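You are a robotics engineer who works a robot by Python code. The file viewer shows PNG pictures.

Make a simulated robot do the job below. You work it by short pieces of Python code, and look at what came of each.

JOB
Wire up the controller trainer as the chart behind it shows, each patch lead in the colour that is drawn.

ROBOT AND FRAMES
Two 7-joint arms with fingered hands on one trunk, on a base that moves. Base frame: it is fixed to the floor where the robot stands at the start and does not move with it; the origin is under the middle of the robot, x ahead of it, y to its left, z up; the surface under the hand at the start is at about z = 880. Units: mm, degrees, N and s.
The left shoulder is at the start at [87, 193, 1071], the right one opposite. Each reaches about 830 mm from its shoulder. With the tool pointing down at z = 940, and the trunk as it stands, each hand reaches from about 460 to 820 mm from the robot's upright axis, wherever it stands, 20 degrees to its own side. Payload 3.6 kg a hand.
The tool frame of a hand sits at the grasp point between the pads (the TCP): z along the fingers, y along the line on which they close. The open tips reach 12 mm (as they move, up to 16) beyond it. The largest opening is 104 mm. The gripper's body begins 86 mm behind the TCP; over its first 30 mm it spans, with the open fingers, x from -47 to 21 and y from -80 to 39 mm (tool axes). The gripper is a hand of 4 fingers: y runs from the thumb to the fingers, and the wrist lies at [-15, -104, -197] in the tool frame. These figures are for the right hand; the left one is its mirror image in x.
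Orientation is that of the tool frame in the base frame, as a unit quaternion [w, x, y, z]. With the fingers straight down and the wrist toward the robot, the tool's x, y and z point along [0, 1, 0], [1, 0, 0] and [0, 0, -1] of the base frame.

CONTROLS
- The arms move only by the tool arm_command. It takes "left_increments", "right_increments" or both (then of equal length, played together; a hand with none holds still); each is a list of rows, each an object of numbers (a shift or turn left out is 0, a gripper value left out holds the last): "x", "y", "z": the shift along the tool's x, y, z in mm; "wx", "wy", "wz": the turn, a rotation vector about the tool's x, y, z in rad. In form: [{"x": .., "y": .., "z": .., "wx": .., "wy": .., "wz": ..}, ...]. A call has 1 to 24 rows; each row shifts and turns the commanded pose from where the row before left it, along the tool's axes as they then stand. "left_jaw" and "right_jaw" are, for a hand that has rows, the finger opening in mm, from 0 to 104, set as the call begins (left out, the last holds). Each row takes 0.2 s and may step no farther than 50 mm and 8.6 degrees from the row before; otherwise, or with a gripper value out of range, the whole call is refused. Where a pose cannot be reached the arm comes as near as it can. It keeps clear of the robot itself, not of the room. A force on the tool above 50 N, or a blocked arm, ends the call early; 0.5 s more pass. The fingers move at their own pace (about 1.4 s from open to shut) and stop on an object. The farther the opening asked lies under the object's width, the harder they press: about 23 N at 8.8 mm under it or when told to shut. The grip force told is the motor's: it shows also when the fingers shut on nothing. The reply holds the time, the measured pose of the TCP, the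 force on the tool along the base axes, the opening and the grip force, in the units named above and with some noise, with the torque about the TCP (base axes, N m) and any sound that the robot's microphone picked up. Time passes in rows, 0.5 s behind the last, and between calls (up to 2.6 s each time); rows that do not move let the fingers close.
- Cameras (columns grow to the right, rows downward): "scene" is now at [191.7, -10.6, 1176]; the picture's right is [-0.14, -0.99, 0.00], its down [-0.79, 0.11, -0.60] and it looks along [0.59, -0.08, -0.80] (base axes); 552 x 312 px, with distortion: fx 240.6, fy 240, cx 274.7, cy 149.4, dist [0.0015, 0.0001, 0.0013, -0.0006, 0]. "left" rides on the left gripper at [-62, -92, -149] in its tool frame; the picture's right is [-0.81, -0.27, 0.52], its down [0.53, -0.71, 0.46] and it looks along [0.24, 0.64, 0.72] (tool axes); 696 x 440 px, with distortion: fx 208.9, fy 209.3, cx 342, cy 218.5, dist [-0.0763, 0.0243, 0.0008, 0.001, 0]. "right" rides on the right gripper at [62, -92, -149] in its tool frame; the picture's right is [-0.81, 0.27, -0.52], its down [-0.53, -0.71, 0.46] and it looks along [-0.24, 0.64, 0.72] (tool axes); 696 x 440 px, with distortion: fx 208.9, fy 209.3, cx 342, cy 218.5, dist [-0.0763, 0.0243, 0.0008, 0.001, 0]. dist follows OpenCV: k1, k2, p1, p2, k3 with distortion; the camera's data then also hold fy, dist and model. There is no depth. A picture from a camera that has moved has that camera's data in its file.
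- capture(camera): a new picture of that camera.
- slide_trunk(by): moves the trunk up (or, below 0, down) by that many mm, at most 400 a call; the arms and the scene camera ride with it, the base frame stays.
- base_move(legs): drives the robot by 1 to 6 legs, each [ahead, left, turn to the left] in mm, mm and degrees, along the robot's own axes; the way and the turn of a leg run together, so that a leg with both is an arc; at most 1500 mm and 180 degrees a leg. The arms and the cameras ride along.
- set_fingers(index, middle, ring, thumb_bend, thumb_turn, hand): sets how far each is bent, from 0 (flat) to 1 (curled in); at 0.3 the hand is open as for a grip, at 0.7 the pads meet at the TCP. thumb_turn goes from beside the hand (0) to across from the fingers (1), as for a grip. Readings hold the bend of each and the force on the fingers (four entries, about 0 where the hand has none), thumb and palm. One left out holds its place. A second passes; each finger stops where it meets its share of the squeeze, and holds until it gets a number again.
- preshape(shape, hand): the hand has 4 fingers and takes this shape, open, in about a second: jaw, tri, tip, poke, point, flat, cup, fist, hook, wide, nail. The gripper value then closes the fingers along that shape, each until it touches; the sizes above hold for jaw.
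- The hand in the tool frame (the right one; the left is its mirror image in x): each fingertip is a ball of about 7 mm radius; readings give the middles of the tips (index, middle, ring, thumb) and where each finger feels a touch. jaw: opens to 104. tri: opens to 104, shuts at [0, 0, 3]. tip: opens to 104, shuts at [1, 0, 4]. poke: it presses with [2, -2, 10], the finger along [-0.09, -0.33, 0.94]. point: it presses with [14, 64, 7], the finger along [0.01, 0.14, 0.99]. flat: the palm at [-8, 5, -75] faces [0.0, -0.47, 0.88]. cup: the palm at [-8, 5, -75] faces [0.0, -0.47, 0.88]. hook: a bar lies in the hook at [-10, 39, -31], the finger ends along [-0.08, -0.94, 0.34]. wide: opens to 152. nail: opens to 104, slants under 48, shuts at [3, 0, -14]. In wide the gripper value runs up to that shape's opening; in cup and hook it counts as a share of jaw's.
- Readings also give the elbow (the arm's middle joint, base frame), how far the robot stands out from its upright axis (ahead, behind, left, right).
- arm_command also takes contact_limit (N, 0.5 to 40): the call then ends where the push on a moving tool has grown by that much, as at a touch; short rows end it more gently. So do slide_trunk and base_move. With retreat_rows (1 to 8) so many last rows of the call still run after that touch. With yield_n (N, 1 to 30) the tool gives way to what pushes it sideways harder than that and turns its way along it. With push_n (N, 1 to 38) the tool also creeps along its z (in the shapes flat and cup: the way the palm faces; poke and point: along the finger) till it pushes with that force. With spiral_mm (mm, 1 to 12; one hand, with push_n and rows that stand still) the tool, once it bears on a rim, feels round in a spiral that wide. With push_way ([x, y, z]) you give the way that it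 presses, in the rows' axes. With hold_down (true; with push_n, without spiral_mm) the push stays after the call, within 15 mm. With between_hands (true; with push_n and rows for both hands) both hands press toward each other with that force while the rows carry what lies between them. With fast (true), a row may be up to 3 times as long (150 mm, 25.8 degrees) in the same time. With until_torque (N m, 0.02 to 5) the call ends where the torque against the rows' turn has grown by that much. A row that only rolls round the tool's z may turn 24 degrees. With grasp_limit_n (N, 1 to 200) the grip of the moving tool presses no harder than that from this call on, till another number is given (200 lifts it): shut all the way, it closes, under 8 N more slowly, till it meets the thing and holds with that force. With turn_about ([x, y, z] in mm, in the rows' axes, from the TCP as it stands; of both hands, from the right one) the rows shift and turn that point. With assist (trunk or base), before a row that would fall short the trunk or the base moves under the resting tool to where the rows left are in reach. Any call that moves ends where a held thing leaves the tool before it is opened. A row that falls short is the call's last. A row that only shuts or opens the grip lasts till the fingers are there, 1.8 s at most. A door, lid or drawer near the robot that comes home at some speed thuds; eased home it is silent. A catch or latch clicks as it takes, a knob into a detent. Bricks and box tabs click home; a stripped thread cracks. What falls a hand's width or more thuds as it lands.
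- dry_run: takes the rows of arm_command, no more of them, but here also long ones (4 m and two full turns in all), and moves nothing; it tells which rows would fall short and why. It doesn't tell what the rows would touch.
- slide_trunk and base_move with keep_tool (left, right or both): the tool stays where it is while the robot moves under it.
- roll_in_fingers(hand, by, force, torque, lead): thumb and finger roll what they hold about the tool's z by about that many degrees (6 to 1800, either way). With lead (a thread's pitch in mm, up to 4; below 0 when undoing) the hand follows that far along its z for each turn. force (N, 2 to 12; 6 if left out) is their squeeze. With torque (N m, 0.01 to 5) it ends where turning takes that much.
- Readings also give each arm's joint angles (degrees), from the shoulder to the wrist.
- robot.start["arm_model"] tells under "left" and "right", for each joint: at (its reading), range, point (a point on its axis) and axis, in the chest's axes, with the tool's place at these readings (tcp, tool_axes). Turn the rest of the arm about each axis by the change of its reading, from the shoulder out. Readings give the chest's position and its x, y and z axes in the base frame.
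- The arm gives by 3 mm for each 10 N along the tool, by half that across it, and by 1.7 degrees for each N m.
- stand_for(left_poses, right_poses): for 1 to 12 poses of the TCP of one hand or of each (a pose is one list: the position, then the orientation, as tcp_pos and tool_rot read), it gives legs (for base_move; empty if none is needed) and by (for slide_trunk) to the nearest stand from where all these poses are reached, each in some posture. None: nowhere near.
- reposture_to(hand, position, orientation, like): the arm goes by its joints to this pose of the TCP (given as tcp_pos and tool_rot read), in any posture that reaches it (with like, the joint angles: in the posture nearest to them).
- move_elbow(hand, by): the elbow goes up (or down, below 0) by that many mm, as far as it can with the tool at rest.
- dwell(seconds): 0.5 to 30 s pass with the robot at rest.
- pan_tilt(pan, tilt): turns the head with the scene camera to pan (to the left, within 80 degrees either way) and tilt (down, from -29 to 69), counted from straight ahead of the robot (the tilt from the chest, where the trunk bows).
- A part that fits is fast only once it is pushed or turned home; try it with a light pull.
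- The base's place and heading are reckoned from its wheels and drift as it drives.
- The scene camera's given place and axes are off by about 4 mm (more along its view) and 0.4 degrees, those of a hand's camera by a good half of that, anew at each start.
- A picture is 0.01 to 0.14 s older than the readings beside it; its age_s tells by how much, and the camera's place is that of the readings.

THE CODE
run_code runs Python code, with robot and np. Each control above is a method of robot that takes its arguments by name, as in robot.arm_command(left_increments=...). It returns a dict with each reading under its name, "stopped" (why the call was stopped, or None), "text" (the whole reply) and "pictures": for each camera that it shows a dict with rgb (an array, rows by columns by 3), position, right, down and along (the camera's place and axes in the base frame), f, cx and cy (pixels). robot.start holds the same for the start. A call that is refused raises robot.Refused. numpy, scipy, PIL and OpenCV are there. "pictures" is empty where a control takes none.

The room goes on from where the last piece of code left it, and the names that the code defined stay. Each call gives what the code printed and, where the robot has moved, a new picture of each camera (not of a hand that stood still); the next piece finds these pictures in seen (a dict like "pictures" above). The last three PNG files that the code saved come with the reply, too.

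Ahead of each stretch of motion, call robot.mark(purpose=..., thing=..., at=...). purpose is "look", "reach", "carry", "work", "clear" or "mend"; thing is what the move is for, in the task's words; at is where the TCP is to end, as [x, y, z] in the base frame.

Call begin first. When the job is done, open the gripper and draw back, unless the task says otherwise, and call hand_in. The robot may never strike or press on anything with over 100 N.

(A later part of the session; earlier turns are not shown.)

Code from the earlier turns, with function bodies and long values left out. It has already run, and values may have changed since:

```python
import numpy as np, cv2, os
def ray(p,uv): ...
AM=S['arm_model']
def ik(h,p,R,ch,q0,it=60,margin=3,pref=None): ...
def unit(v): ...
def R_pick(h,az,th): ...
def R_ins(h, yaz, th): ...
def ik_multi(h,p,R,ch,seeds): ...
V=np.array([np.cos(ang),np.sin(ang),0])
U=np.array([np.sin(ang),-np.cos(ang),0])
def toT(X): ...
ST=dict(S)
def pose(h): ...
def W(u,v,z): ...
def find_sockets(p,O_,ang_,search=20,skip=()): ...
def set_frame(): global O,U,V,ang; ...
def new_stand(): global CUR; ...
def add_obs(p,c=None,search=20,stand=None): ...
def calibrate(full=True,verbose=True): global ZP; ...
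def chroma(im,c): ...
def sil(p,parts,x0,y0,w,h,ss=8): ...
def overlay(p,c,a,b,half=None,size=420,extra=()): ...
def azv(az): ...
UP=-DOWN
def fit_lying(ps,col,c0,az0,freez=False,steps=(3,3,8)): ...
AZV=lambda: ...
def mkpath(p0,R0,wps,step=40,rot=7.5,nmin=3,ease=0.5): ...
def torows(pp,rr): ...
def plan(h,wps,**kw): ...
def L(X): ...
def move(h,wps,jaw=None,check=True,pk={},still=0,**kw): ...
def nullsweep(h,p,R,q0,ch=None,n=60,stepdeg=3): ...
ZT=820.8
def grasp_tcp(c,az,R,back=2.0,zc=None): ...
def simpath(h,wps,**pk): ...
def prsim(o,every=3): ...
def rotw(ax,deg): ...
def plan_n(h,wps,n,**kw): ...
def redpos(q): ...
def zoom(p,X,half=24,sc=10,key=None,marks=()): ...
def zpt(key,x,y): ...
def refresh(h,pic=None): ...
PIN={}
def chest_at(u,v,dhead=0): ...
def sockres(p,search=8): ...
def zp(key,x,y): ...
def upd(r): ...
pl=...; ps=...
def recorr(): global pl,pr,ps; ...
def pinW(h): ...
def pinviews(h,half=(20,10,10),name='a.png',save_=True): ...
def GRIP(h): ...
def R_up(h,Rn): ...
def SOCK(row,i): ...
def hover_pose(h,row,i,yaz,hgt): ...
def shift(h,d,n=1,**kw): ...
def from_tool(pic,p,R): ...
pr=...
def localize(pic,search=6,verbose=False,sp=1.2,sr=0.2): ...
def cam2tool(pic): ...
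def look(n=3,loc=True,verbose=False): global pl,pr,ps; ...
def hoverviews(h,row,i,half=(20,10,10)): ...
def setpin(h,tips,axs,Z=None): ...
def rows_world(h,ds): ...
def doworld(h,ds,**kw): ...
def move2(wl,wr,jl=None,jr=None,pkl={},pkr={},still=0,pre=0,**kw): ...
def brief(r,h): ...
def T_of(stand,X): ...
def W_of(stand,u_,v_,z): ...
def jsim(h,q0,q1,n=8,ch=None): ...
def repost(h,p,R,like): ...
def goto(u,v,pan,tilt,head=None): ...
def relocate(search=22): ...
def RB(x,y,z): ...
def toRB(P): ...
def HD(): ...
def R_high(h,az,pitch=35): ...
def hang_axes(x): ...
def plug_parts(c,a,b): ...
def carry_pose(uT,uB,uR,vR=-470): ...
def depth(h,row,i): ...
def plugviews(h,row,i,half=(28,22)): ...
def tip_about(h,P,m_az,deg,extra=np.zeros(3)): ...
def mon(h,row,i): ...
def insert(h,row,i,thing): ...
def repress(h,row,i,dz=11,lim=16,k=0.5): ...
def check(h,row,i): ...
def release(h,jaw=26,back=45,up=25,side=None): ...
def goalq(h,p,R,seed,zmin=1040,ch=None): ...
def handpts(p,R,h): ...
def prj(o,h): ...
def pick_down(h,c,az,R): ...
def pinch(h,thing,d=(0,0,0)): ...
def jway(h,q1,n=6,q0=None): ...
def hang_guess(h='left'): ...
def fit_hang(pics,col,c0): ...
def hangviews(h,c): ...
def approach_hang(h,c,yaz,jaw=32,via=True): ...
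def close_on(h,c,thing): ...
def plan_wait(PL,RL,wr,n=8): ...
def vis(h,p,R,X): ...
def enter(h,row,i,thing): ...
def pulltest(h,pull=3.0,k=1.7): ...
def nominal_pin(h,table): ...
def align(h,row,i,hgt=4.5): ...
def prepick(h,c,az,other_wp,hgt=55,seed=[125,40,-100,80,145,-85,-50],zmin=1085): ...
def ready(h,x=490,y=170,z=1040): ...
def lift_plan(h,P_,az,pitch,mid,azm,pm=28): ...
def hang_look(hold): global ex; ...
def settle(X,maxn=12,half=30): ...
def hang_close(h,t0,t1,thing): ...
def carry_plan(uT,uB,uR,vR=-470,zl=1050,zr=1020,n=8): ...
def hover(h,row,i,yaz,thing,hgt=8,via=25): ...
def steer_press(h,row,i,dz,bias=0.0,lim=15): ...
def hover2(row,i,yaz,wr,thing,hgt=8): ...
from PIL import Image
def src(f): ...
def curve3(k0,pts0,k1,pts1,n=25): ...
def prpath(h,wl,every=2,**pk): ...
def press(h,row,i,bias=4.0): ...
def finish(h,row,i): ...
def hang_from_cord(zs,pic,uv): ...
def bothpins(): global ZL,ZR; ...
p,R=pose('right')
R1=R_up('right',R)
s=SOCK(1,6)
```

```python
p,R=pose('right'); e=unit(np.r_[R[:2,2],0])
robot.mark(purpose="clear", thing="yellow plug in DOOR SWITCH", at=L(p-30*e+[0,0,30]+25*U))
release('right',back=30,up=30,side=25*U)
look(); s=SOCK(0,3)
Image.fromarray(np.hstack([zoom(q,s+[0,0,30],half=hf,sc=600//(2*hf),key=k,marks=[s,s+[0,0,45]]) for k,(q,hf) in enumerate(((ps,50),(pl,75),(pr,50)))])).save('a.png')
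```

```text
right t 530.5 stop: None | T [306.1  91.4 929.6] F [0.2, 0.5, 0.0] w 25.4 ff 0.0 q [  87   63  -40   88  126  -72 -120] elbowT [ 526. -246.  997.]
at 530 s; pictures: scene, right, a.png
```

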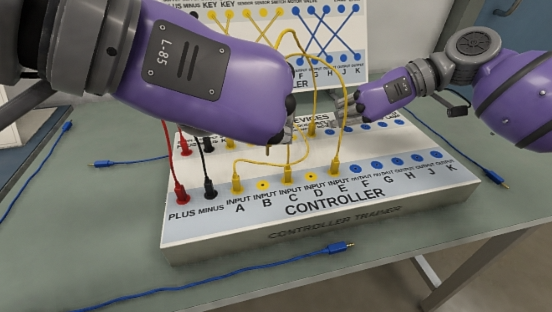

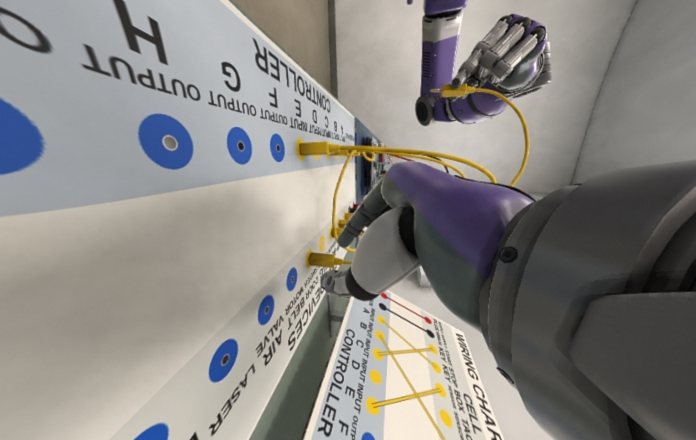

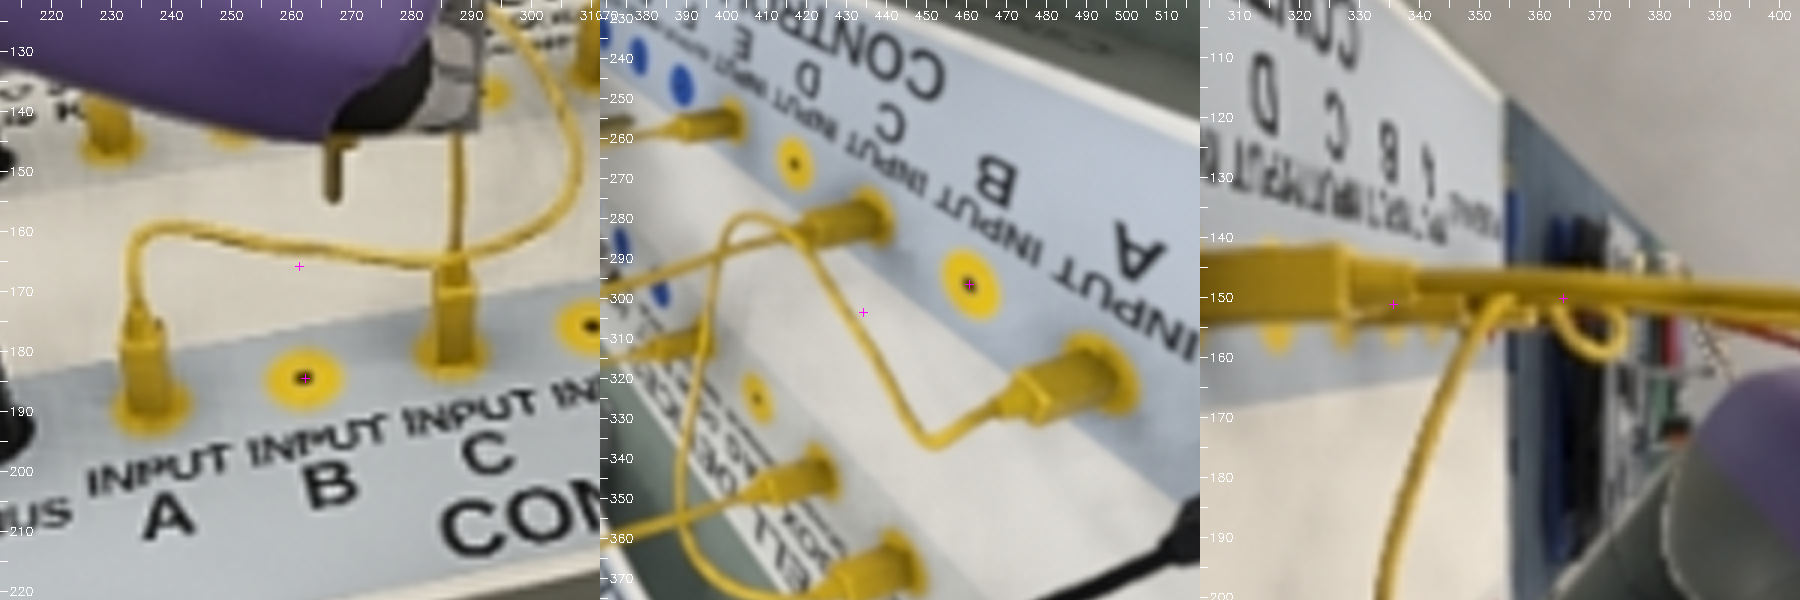

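```python
hp,hR=hover_pose('left',0,3,-97,8)
wl=[(hp+[0,0,40]-45*V,hR),(hp+[0,0,3]-22*V,hR),(hp,hR)]
wr=[(W(345,155,1000),R_ins('right',AZV()+140,40))]
prpath('left',wl,step=22); prpath('right',wr)
robot.mark(purpose="carry", thing="yellow plug to INPUT B", at=L(hp))
r=move2(wl,wr,pkl=dict(step=20),still=2)
look(); hoverviews('left',0,3,half=(20,10,10))
```

```text
[124  37 -61 130  92 -58 -40] e 0 tcp [ 125.  -79. 1053.] kn [ 156. -123. 1095.] cam [ -31. -158. 1114.] elb [-298. -136. 1088.] wr [ -32. -135. 1203.]
[122  37 -67 135  75 -58 -25] e 0 tcp [ 127.  -70. 1020.] kn [ 164. -109. 1062.] cam [ -16. -173. 1079.] elb [-296. -134. 1079.] wr [ -21. -150. 1167.]
[118  34 -73 138  54 -64  -7] e 0 tcp [129. -53. 977.] kn [ 174.  -84. 1020.] cam [  10. -184. 1034.] elb [-279. -125. 1056.] wr [   0. -164. 1123.]
[112  33 -78 136  43 -63  -5] e 0 tcp [130. -32. 934.] kn [176. -60. 977.] cam [  19. -171.  990.] elb [-276. -127. 1025.] wr [   8. -151. 1079.]
[112  34 -79 130  44 -58 -10] e 0 tcp [130.  -2. 925.] kn [176. -31. 968.] cam [  19. -141.  981.] elb [-278. -129. 1023.] wr [   7. -122. 1070.]
[  87   63  -40   87  126  -73 -120] e 0 tcp [306.  93. 929.] kn [278.  49. 974.] cam [465.   8. 973.] elb [ 527. -247.  997.] wr [ 475.   31. 1062.]
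[ 105   51  -44   63  121  -96 -127] e 0 tcp [325. 124. 965.] kn [ 302.   77. 1009.] cam [ 493.   70. 1024.] elb [ 485. -179. 1024.] wr [ 492.   96. 1112.]
[ 137   32 -114   17  161 -112 -156] e 4 tcp [ 345.  155. 1000.] kn [ 326.  105. 1044.] cam [ 514.  133. 1074.] elb [ 397. -114. 1124.] wr [ 498.  155. 1160.]
DRY: right hand would fall short: row 9 (row 9: joint 6 at its end (1 is at the shoulder); short by 3.0 mm and 1.0 degrees; no clear posture reaches the last pose from here; it does with the base 100.0 mm ahead and 0.0 to the left; it does with the tool turned by [-5.0, -10.0, -10.0] degrees about the base axes; with assist the robot looks for a place from which the rows are in reach)
left fingertips at the last pose, as now bent (base frame): [[493.0, -191.0, 921.0], [453.0, -182.0, 970.0], [458.0, -179.0, 988.0], [490.0, -170.0, 921.0]]
right fingertips at the last pose, as now bent (base frame): [[676.0, -342.0, 998.0], [688.0, -378.0, 1043.0], [693.0, -371.0, 1059.0], [715.0, -361.0, 998.0]]
pin tip - socket (u,v,z) [ -5.03 -77.9  135.56] axis [-1.5 -0.9]
at 530 s; pictures: scene, a.png
```

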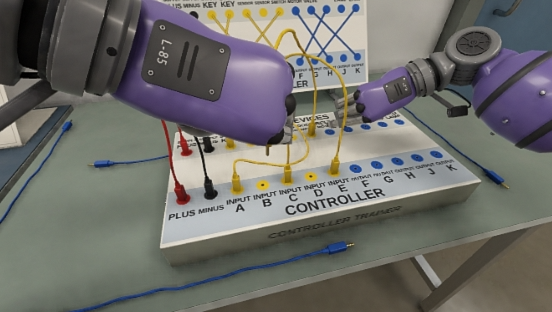

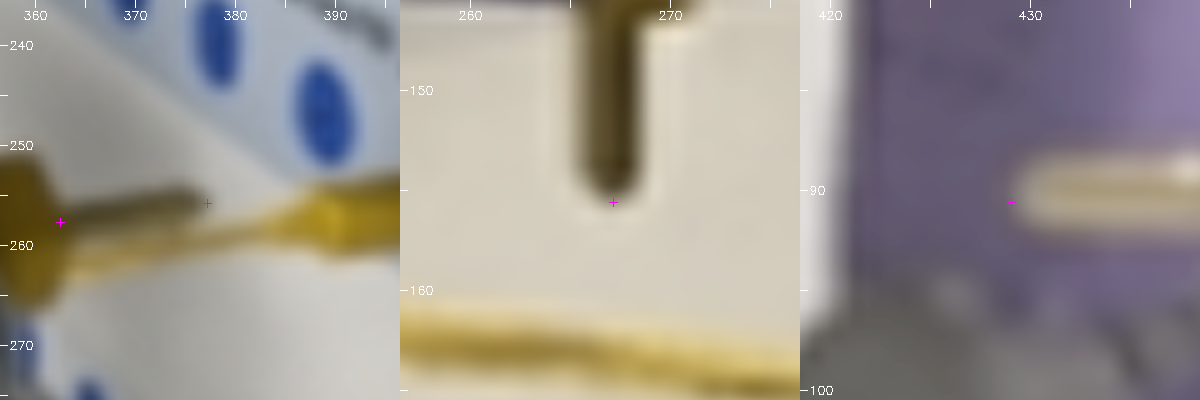

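```python
wr=[(W(322,133,980),R_ins('right',AZV()+138,48))]
prpath('right',wr)
r=move2(wl,wr,pkl=dict(step=20),still=2)
look(); hoverviews('left',0,3,half=(20,10,10))
```

```text
[  87   63  -40   87  126  -73 -120] e 0 tcp [306.  93. 929.] kn [278.  49. 974.] cam [465.   8. 973.] elb [ 527. -247.  997.] wr [ 475.   31. 1062.]
[  98   55  -42   72  124  -89 -127] e 0 tcp [314. 113. 955.] kn [291.  64. 998.] cam [ 483.   53. 1003.] elb [ 500. -202. 1008.] wr [ 486.   75. 1092.]
[ 110   45  -45   53  120 -104 -137] e 0 tcp [322. 133. 980.] kn [ 306.   80. 1021.] cam [ 497.  100. 1034.] elb [ 463. -156. 1038.] wr [ 493.  119. 1123.]
left t 532.9 stop: None | T [129.   -5.1 925.7] F [-0.5, 0.4, -0.6] w 5.6 ff 9.7 q [111  34 -77 131  45 -59 -11] elbowT [-276. -128. 1018.]
   err [-2.74  0.16  0.48]
right t 532.9 stop: None | T [323.7 128.8 982.4] F [0.1, -0.4, -0.5] w 25.2 ff 0.0 q [ 109   46  -44   54  120 -104 -135] elbowT [ 468. -159. 1034.]
   err [-3.66 -2.63  2.4 ]
pin tip - socket (u,v,z) [-0.68 -1.18 10.94] axis [-0.1  0.1]
at 533 s; pictures: scene, right, left, a.png
```

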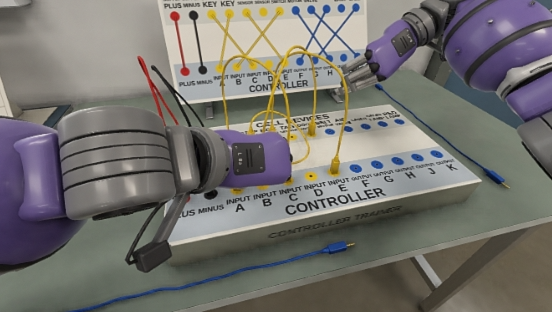

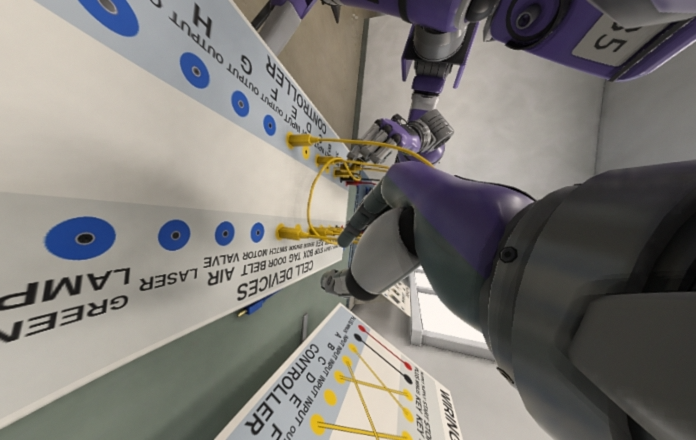

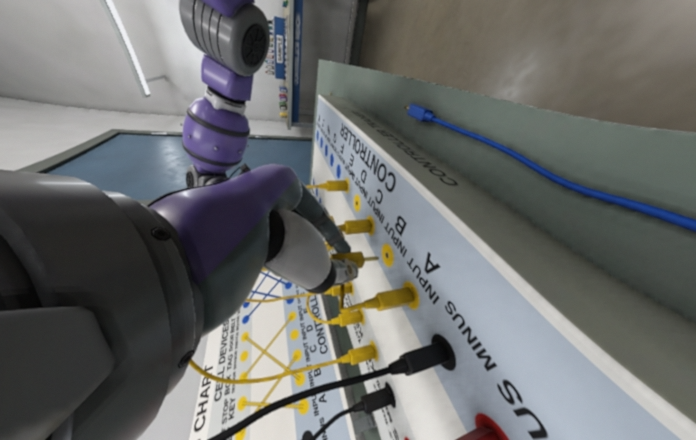

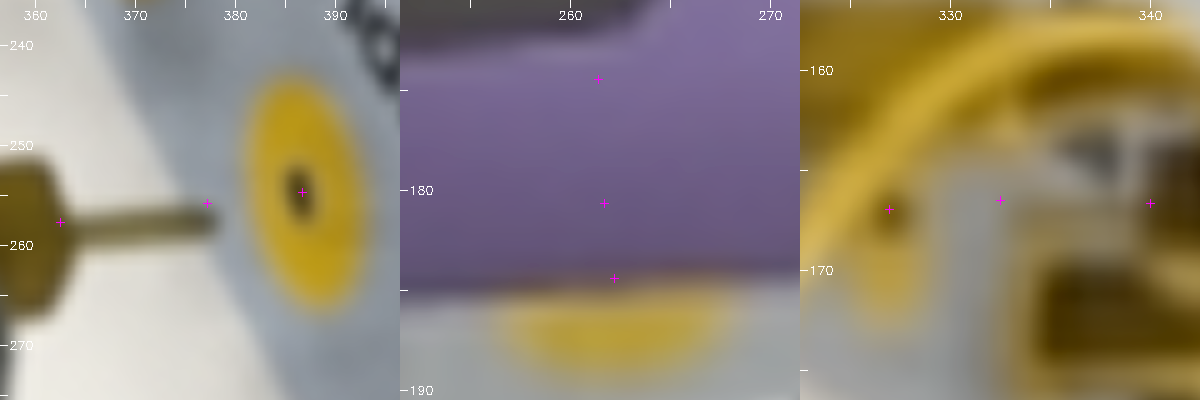

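```python
setpin('left',[(219,220),None,(1000,224)],[(75,234),None,(1130,220)])
t,a=pinW('left'); s=SOCK(0,3)
Image.fromarray(np.hstack([zoom(pl,t,half=50,sc=8,marks=[t,s]),zoom(pr,t,half=25,sc=16,marks=[t,t-15*a,s])])).save('b.png')
```

```text
left tip T [129.99   0.   890.81] [array([-0. ,  0.1]), array([-0.3, -0.4])] axis uv [-0.3  2.9] plane res [-0.0, 0.1] tool (array([-24.64,  -0.18,  28.32]), array([-0.69, -0.03,  0.72])) dir from grip [-0.69 -0.03  0.73]
at 533 s; pictures: b.png
```

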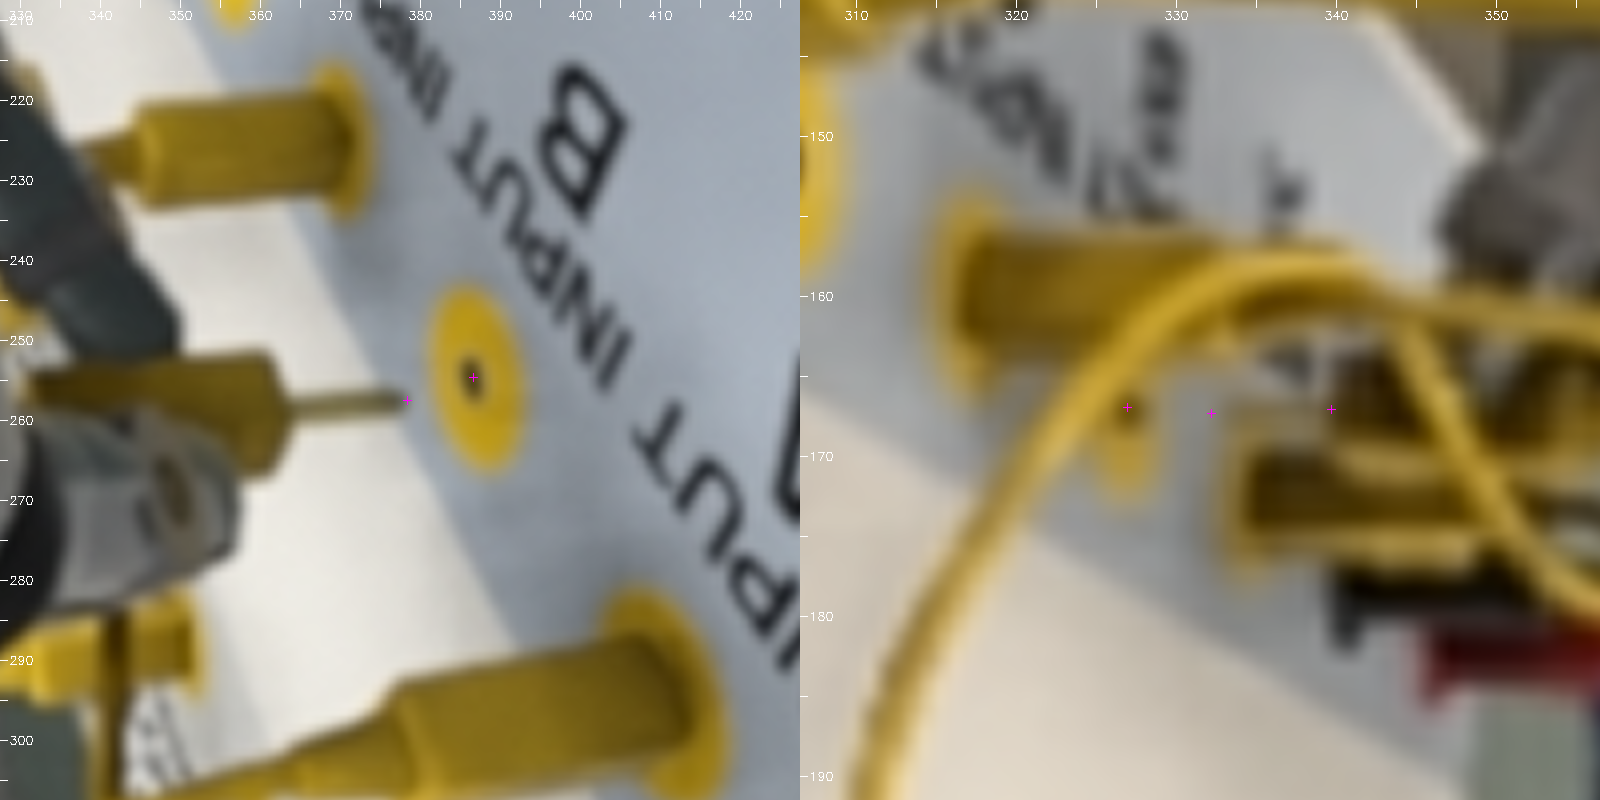

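```python
insert('left',0,3,'yellow plug into INPUT B')
```

```text
correct 2.0106578707265648 -0.004823024522707599 -9.922075060120164 tilt [-0.25  2.92]
left t 533.6 stop: None | T [130.9  -2.6 920. ] F [-0.3, 0.1, -1.1] w 5.6 ff 9.5 q [111  33 -77 129  47 -58 -11] elbowT [-274. -130. 1015.]
   err [-0.81 -0.14 -1.87] deg 0.56
then 0.2285493452573814 0.27833503062622694 -3.2139759120827875
t 535.6 stop stopped in row 7 (left hand): the force on the tool changed by as much | moved uvz [-0.27  1.41 -8.9 ] F uvz [-1.   -1.09 -0.1 ] Tq [0.04, 0.0, 0.01] w 5.9 ff 16.2 16.9
pin tip - socket (u,v,z) [-0.49  0.4  -5.35] axis [0.1 0.1]
   F(e,y,z) [-1.2 -0.9 -0.1] M(e,y) [0.01 0.05] idx [-0.9 11.   4.1] thumb [-1.1 -9.7  2.4] grip [-0.6 -0.  29.1]
t 537.5 stop  | moved uvz [ -1.36  -1.31 -12.8 ] F uvz [ 0.8  -0.92 10.9 ] Tq [-0.04, -0.05, -0.04] w 6.5 ff 23.8 23.3
EXTRA ['heard: snap']
   F(e,y,z) [-0.8  0.9 10.9] M(e,y) [0.01 0.03] idx [-0.9 11.   4.1] thumb [-1.  -9.3  2.2] grip [-2.5 -1.6 14.7]
t 538.6 stop  | moved uvz [-0.29  0.07  2.4 ] F uvz [ 3.08 -1.7  -2.5 ] Tq [0.0, -0.04, 0.01] w 6.4 ff 22.3 20.0
depth 16.31102810087134
HOLDS
at 539 s; pictures: scene, left, a.png
```

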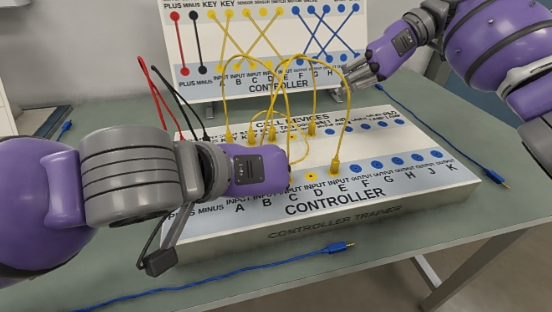

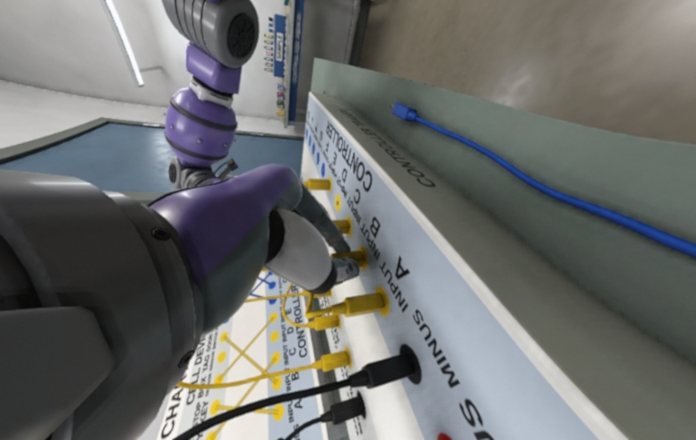

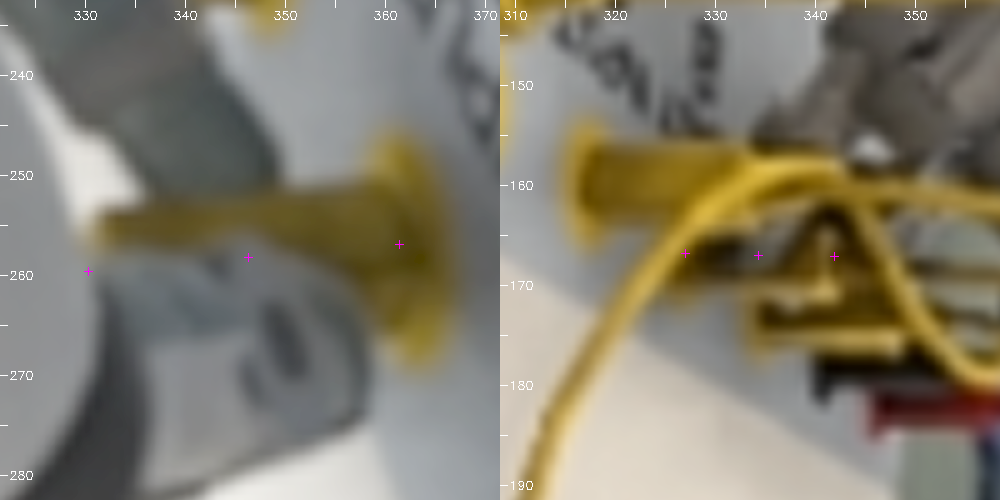

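```python
p,R=pose('left')
for b,u_ in ((55,35),(45,35),(38,30)):
    t=robot.dry_run(left_increments=plan('left',[(p-b*unit(np.r_[R[:2,2],0])+[0,0,u_],R)],step=25))['text']
    if 'every row' in t: break
print(b,t[:80])
robot.mark(purpose="clear", thing="yellow plug in INPUT B", at=L(p-b*V+[0,0,u_]))
release('left',jaw=26,back=b,up=u_)
look(5)
Image.fromarray(ps['rgb']).resize((1104,624),Image.LANCZOS).save('s.png')
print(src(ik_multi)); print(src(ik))
```

```text
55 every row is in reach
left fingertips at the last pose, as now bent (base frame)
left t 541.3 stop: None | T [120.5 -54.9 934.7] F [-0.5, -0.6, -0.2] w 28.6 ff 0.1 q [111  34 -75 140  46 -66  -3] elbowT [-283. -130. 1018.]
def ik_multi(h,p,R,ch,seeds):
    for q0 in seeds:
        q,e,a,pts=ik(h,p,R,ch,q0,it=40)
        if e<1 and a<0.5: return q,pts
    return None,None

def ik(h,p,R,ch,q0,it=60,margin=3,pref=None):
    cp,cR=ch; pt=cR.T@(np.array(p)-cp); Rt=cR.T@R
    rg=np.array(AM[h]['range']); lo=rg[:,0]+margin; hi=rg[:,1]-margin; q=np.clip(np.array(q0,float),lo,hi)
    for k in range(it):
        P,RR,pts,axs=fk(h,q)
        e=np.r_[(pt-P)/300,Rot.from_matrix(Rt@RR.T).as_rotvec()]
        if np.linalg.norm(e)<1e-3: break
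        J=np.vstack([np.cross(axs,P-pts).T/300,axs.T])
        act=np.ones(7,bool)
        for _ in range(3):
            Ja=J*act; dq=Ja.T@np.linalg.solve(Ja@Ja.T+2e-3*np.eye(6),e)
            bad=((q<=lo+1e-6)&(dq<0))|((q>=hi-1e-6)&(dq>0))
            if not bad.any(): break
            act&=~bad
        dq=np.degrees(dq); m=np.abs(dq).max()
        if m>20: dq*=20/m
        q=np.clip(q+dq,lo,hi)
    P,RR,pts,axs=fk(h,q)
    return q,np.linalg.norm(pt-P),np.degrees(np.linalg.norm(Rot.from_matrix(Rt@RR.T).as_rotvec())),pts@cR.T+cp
at 541 s; pictures: scene, left, s.png
```

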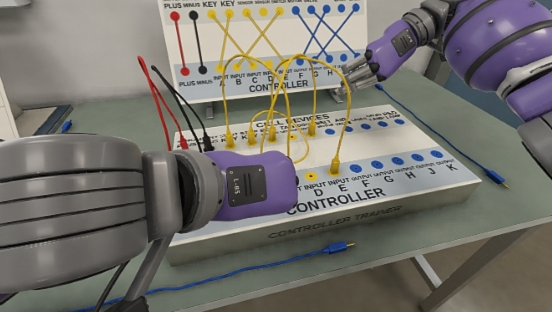

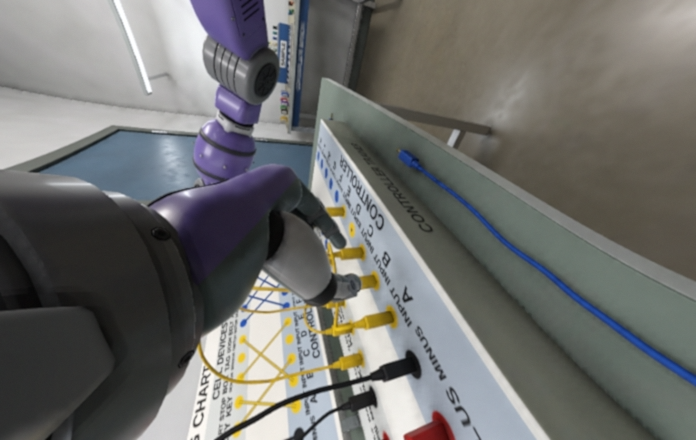

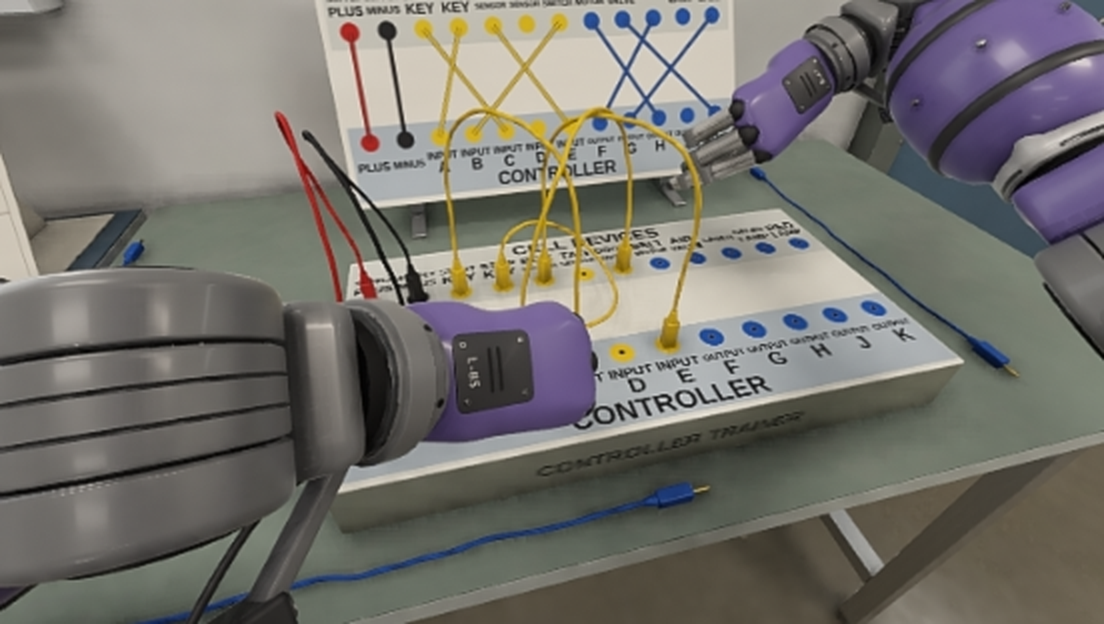

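```python
def sweep(h,P,R,seed,ch=None,ev=4,tag=''):
    ns=nullsweep(h,P,R,seed,ch); print(tag,len(ns))
    for q,pts in ns[::ev]: print('    ',np.round(q).astype(int),'elb',toRB(pts[3]).round(),'wr',toRB(pts[5]).round())
print(np.array(AM['right']['range']).T)
for rel in [(510,-40),(540,-20)]:
    c_=RB(*rel,825.8); Rp_=R_pick('right',HD()+90,45); sweep('right',grasp_tcp(c_,HD()+90,Rp_),Rp_,[105,40,-60,110,70,-60,30],tag='pick %s'%(rel,))
for A,P in [(0,(600,-230)),(15,(590,-200)),(-10,(600,-260))]:
    sweep('right',RB(*P,1385),R_high('right',A,35),[140,20,-50,100,40,-80,140],tag='high %d'%A)
```

```text
[[ -66.  -23. -147.    2. -164. -115. -172.]
 [ 170.  147.  147.  144.  164.  115.  172.]]
pick (510, -40) 52
     [ 49 -21  13 123  22 -99  10] elb [188. -92. 797.] wr [ 405. -195.  958.]
     [ 47  -8   4 123  30 -92  24] elb [ 182. -161.  778.] wr [ 406. -195.  958.]
     [ 47   7  -5 123  37 -84  37] elb [ 183. -234.  778.] wr [ 406. -195.  958.]
     [ 49  21 -15 123  42 -74  49] elb [ 191. -305.  798.] wr [ 406. -195.  958.]
     [ 55  34 -26 123  45 -64  60] elb [ 205. -363.  835.] wr [ 406. -195.  958.]
     [ 64  44 -40 123  45 -54  71] elb [ 222. -405.  880.] wr [ 406. -195.  958.]
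     [ 75  52 -55 123  44 -47  82] elb [ 239. -429.  924.] wr [ 406. -195.  958.]
     [ 88  55 -71 123  41 -40  92] elb [ 253. -441.  964.] wr [ 406. -195.  958.]
     [101  57 -86 123  37 -35 102] elb [ 266. -445. 1000.] wr [ 406. -195.  958.]
     [ 114   56 -101  123   31  -31  113] elb [ 279. -444. 1033.] wr [ 406. -195.  958.]
     [ 125   54 -115  123   22  -28  126] elb [ 290. -438. 1066.] wr [ 406. -195.  958.]
     [ 135   51 -127  123   12  -26  142] elb [ 301. -427. 1096.] wr [ 406. -195.  958.]
     [ 142   47 -137  123    1  -25  158] elb [ 311. -412. 1125.] wr [ 406. -195.  958.]
pick (540, -20) 49
     [ 52 -20   9 116  21 -94  14] elb [204. -99. 801.] wr [ 436. -175.  958.]
     [ 51  -6  -1 116  29 -88  27] elb [ 204. -167.  785.] wr [ 436. -175.  958.]
     [ 52   8 -11 116  36 -80  40] elb [ 210. -238.  788.] wr [ 436. -175.  958.]
     [ 56  21 -21 116  41 -70  52] elb [ 222. -304.  811.] wr [ 436. -175.  958.]
     [ 63  33 -34 116  44 -61  63] elb [ 238. -356.  849.] wr [ 436. -175.  958.]
     [ 73  42 -48 116  45 -52  74] elb [ 256. -392.  894.] wr [ 436. -175.  958.]
     [ 84  48 -64 116  44 -44  84] elb [ 272. -412.  938.] wr [ 436. -175.  958.]
     [ 97  50 -79 116  41 -38  95] elb [ 286. -422.  979.] wr [ 436. -175.  958.]
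     [110  51 -95 116  37 -32 106] elb [ 299. -423. 1017.] wr [ 436. -175.  958.]
     [ 121   49 -109  116   29  -28  120] elb [ 310. -418. 1052.] wr [ 436. -175.  958.]
     [ 130   46 -121  116   20  -25  135] elb [ 320. -408. 1085.] wr [ 436. -175.  958.]
     [ 138   43 -130  116    9  -23  152] elb [ 329. -394. 1114.] wr [ 436. -175.  958.]
     [ 144   38 -139  116   -4  -23  169] elb [ 336. -377. 1140.] wr [ 436. -175.  958.]
high 0 6
     [ 154   31  -66   91   25 -113  139] elb [ 323. -338. 1225.] wr [ 403. -126. 1404.]
     [ 164   34  -81   91   37 -108  148] elb [ 294. -349. 1255.] wr [ 403. -126. 1404.]
high 15 14
     [ 136   23  -35   97   11 -114  117] elb [ 369. -305. 1160.] wr [ 373. -150. 1404.]
     [ 144   30  -48   97   24 -110  128] elb [ 344. -339. 1187.] wr [ 373. -150. 1404.]
     [ 153   36  -62   97   35 -105  137] elb [ 314. -362. 1216.] wr [ 373. -150. 1404.]
     [164  39 -78  97  45 -99 145] elb [ 281. -375. 1246.] wr [ 373. -150. 1404.]
high -10 2
     [ 164   32  -84   86   32 -114  148] elb [ 299. -339. 1257.] wr [ 424. -123. 1404.]
at 541 s; pictures: none, as the robot has not moved
```

```python
robot.mark(purpose="look", thing="blue lead at the left end", at=L(pose('left')[0]))
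r=upd(robot.pan_tilt(pan=25,tilt=34)); look()
Image.fromarray(ps['rgb']).resize((1104,624),Image.LANCZOS).save('s.png')
Image.fromarray(zoom(pr,W(-500,0,850),half=60,sc=7)).save('b.png')
import os; print(os.listdir('.'))
```

```text
['now.json', '.link', 'r.png', '.new', 'a.png', '.mark', 'c.png', 's.png', '.shown', 'l.png', 'printed.txt', 'pics', 'b.png']
at 543 s; pictures: scene, s.png, b.png
```

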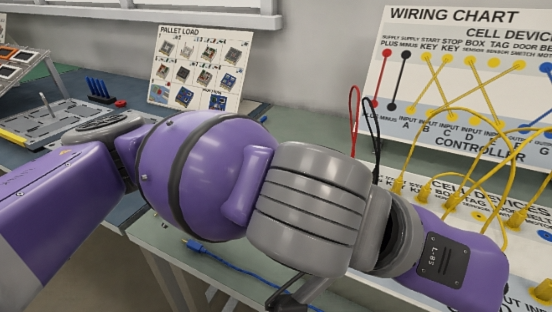

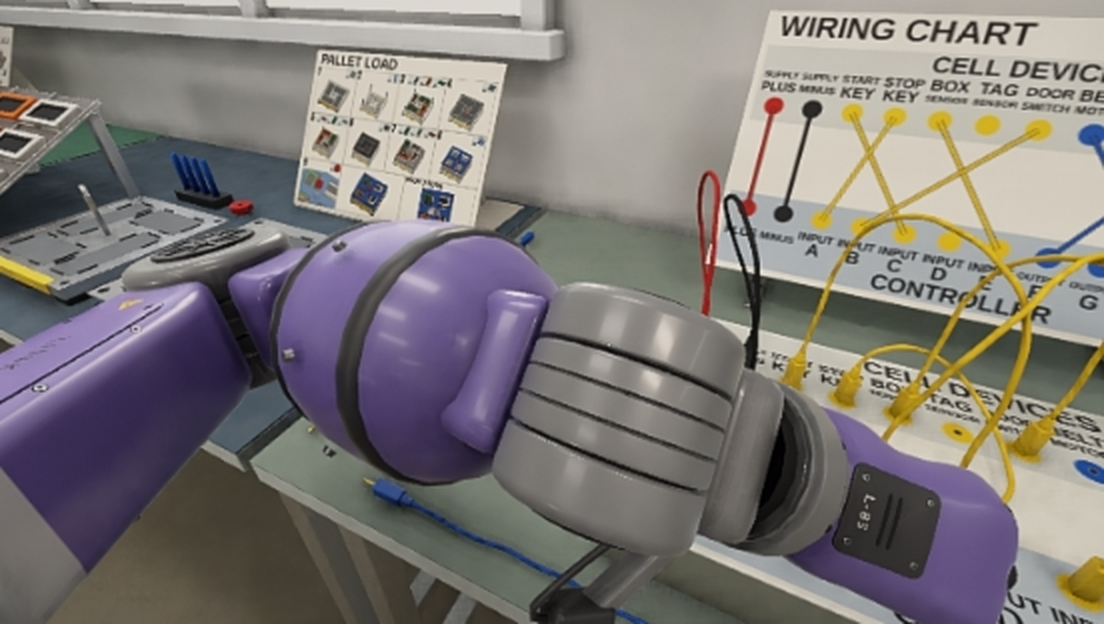

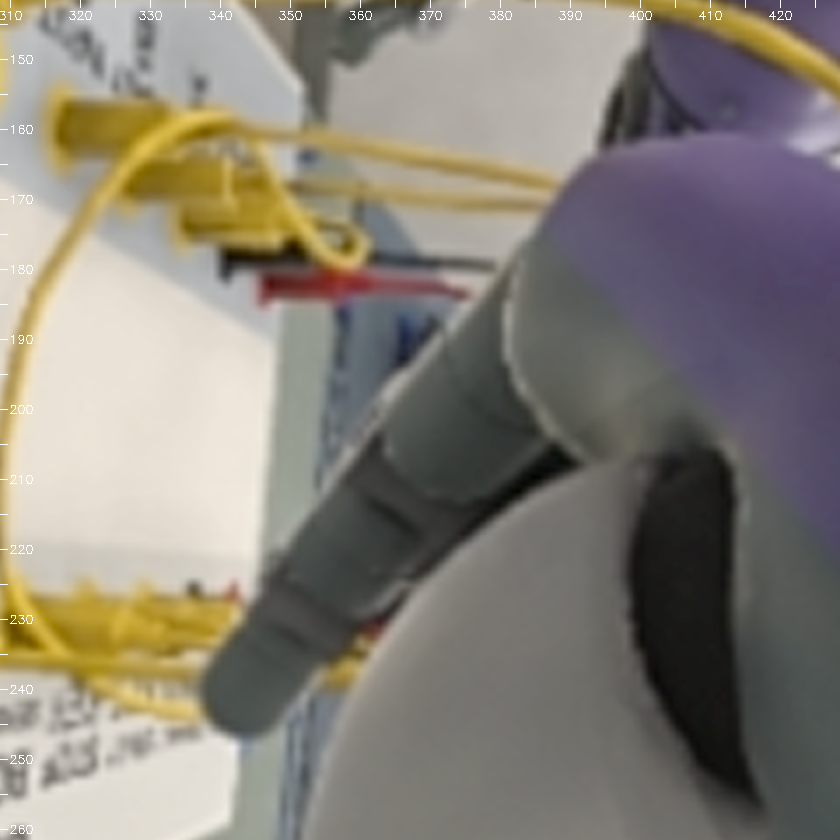

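```python
def gp(pic,x,y,z=ZT,s=2):
    d=ray(pic,[(x/s,y/s)])[0]; return toT(pic['position']+d*(z-pic['position'][2])/d[2]).round()
for n,(x,y,z) in dict(post=(108,235,835),pallet_r=(225,222,835),pallet_f=(55,295,835),pegs=(205,203,825),red=(240,210,825),board_l=(294,207,825),board_r=(476,232,825),rackleg=(135,195,825),rack_f=(0,195,900),plate=(300,235,825),plate2=(92,294,825),bench_corner=(245,468,820),b1far=(527,240,826),b2=(392,492,826),b1tip=(310,430,826)).items():
    print(n,gp(ps,x,y,z))
# post top
d=ray(ps,[(83/2,185/2)])[0]; b=W(*gp(ps,108,235,835)); t=np.linalg.norm((b-ps['position'])[:2])/np.linalg.norm(d[:2]); print('post top',(ps['position']+t*d)[2])
```

```text
post [-977.   63.  835.]
pallet_r [-845.  184.  835.]
pallet_f [-835.  -75.  835.]
pegs [-988.  238.  825.]
red [-893.  245.  825.]
board_l [-811.  300.  825.]
board_r [-427.  361.  825.]
rackleg [-1161.   203.   825.]
rack_f [-1130.    11.   900.]
plate [-699.  218.  825.]
plate2 [-813.  -45.  825.]
bench_corner [-354. -146.  820.]
b1far [-329.  371.  826.]
b2 [-209. -109.  826.]
b1tip [-330.  -90.  826.]
post top 923.1736107039708
at 543 s; pictures: none, as the robot has not moved
```

```python
wr=[(W(348,50,1005),R_ins('right',AZV()+125,46)),(W(335,-85,1010),R_ins('right',AZV()+115,46))]
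prpath('right',wr)
robot.mark(purpose="clear", thing="right hand in front of the leads", at=L(wr[-1][0]))
r=move('right',wr,jaw=32)
if r is not None and not r['stopped']:
    robot.mark(purpose="reach", thing="first blue lead", at=L(W(-331,-70,880)))
    x,y,hd=ST['robot x, y, heading']; tgt=W(-262,-502,0); d=rotw(UP,-hd)@(tgt-[x,y,0]); print(d)
    r=upd(robot.base_move(legs=[[float(d[0]),float(d[1]),0.]])); new_stand(); print(r['stopped'],r['time'])
    r=upd(robot.pan_tilt(pan=-10,tilt=42))
```

```text
[ 109   46  -44   55  120 -104 -135] e 0 tcp [323. 130. 983.] kn [ 307.   77. 1024.] cam [ 498.   96. 1036.] elb [ 468. -158. 1035.] wr [ 495.  116. 1126.]
[  99   63  -38   82  127  -92 -120] e 0 tcp [ 346.   68. 1002.] kn [ 320.   20. 1044.] cam [ 511.    6. 1060.] elb [ 529. -234. 1028.] wr [ 510.   28. 1149.]
[  83   87  -33  107  139  -73 -116] e 0 tcp [ 346.  -17. 1009.] kn [ 314.  -60. 1051.] cam [ 501. -101. 1068.] elb [ 572. -347. 1072.] wr [ 502.  -78. 1156.]
[  82  110  -41  124  156  -58 -126] e 0 tcp [ 335.  -85. 1010.] kn [ 299. -126. 1052.] cam [ 482. -182. 1069.] elb [ 561. -439. 1152.] wr [ 485. -160. 1158.]
right t 545.1 stop: None | T [ 334.2  -84.9 1009.4] F [0.6, 0.9, 0.5] w 29.1 ff 0.1 q [  87  109  -44  124  153  -59 -123] elbowT [ 564. -441. 1142.]
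   err [-0.06  0.79 -0.6 ] deg 0.39
[-17.19 325.78   0.  ]
None 548.7
at 550 s; pictures: scene, right, left
```

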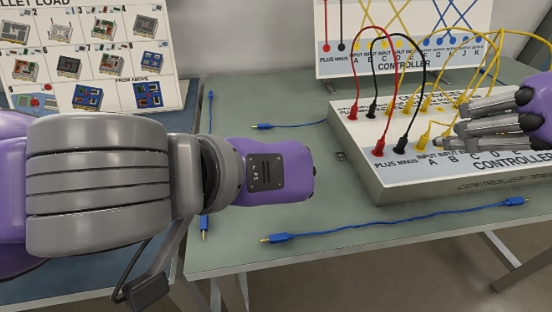

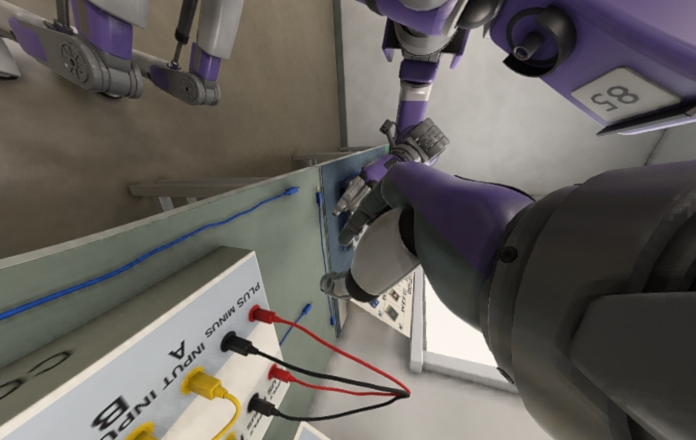

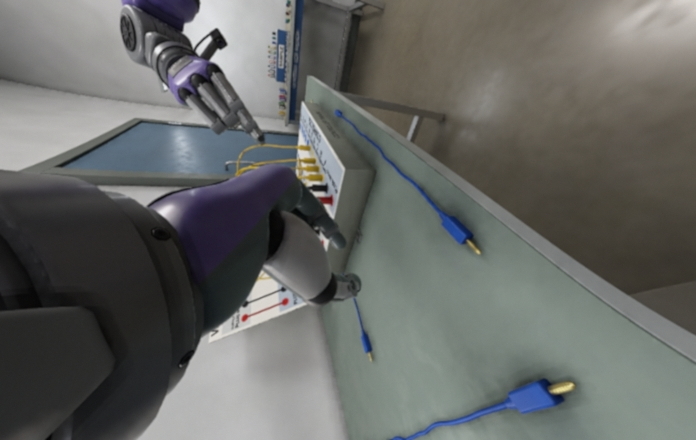

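```python
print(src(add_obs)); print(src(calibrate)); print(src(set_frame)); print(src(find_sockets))
look(loc=False)
mk=[SOCK(r_,i) for r_ in (0,1) for i in range(8)]
Image.fromarray(np.hstack([zoom(ps,SOCK(0,2)+50*V,half=80,sc=5,key=0,marks=mk),zoom(pr,SOCK(0,1)+50*V,half=80,sc=5,key=1,marks=mk)])).save('a.png')
```

```text
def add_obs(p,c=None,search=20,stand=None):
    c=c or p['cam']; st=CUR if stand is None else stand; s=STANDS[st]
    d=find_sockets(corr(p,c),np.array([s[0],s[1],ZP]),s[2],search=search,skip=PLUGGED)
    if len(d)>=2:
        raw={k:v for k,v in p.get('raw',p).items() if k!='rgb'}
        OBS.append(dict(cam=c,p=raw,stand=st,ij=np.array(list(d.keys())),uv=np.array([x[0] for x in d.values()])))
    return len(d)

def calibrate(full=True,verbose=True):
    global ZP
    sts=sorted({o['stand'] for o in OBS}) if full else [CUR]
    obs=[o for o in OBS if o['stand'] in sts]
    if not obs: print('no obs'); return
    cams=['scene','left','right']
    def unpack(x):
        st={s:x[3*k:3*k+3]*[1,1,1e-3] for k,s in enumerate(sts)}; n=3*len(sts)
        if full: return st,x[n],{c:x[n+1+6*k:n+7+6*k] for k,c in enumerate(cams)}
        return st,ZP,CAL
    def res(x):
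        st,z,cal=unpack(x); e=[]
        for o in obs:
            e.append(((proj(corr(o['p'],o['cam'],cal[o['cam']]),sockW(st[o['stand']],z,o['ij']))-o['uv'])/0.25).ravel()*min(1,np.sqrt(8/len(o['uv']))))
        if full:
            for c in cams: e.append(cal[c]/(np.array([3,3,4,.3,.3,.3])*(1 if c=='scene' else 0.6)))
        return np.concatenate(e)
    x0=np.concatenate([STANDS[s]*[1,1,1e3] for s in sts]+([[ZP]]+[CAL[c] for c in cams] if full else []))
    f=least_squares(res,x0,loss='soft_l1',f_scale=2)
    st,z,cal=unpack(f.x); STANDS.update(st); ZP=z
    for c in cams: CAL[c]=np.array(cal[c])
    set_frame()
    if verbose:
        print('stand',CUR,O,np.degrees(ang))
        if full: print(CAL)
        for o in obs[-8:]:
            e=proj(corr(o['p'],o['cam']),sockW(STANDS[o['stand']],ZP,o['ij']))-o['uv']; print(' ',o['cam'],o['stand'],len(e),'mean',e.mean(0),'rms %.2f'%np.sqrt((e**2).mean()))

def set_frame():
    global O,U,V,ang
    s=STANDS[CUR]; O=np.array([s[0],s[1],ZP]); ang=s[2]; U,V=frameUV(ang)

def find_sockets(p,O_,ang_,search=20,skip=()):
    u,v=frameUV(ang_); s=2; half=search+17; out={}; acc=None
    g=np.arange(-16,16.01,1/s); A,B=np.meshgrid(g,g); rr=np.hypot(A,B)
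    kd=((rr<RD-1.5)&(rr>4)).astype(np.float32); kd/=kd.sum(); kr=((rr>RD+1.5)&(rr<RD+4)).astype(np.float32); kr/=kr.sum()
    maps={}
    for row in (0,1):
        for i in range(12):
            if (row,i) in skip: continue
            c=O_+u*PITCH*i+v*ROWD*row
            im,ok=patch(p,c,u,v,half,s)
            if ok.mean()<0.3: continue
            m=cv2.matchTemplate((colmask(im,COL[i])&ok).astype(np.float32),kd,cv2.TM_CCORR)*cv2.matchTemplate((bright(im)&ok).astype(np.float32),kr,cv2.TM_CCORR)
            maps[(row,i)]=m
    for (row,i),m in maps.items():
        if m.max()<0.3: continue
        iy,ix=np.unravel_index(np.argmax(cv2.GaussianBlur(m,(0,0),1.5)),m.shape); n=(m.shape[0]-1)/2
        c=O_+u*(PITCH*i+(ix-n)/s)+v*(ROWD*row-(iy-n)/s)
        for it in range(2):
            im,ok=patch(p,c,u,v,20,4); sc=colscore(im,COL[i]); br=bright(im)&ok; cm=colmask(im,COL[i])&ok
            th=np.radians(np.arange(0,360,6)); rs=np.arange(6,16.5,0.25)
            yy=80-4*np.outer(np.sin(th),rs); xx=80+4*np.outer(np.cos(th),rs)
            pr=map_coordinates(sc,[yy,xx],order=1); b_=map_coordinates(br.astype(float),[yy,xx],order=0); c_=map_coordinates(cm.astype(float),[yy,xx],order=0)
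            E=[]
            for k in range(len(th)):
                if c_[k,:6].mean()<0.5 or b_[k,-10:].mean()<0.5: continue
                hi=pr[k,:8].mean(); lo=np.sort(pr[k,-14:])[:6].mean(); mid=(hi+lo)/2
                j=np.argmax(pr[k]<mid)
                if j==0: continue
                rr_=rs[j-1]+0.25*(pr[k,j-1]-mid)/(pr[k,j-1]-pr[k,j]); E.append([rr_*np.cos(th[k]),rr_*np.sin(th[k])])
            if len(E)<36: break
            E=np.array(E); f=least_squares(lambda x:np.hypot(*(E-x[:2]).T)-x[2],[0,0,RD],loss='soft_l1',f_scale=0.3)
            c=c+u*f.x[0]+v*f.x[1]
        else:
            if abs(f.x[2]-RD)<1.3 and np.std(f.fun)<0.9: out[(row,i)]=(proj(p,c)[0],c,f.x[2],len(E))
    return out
at 550 s; pictures: a.png
```

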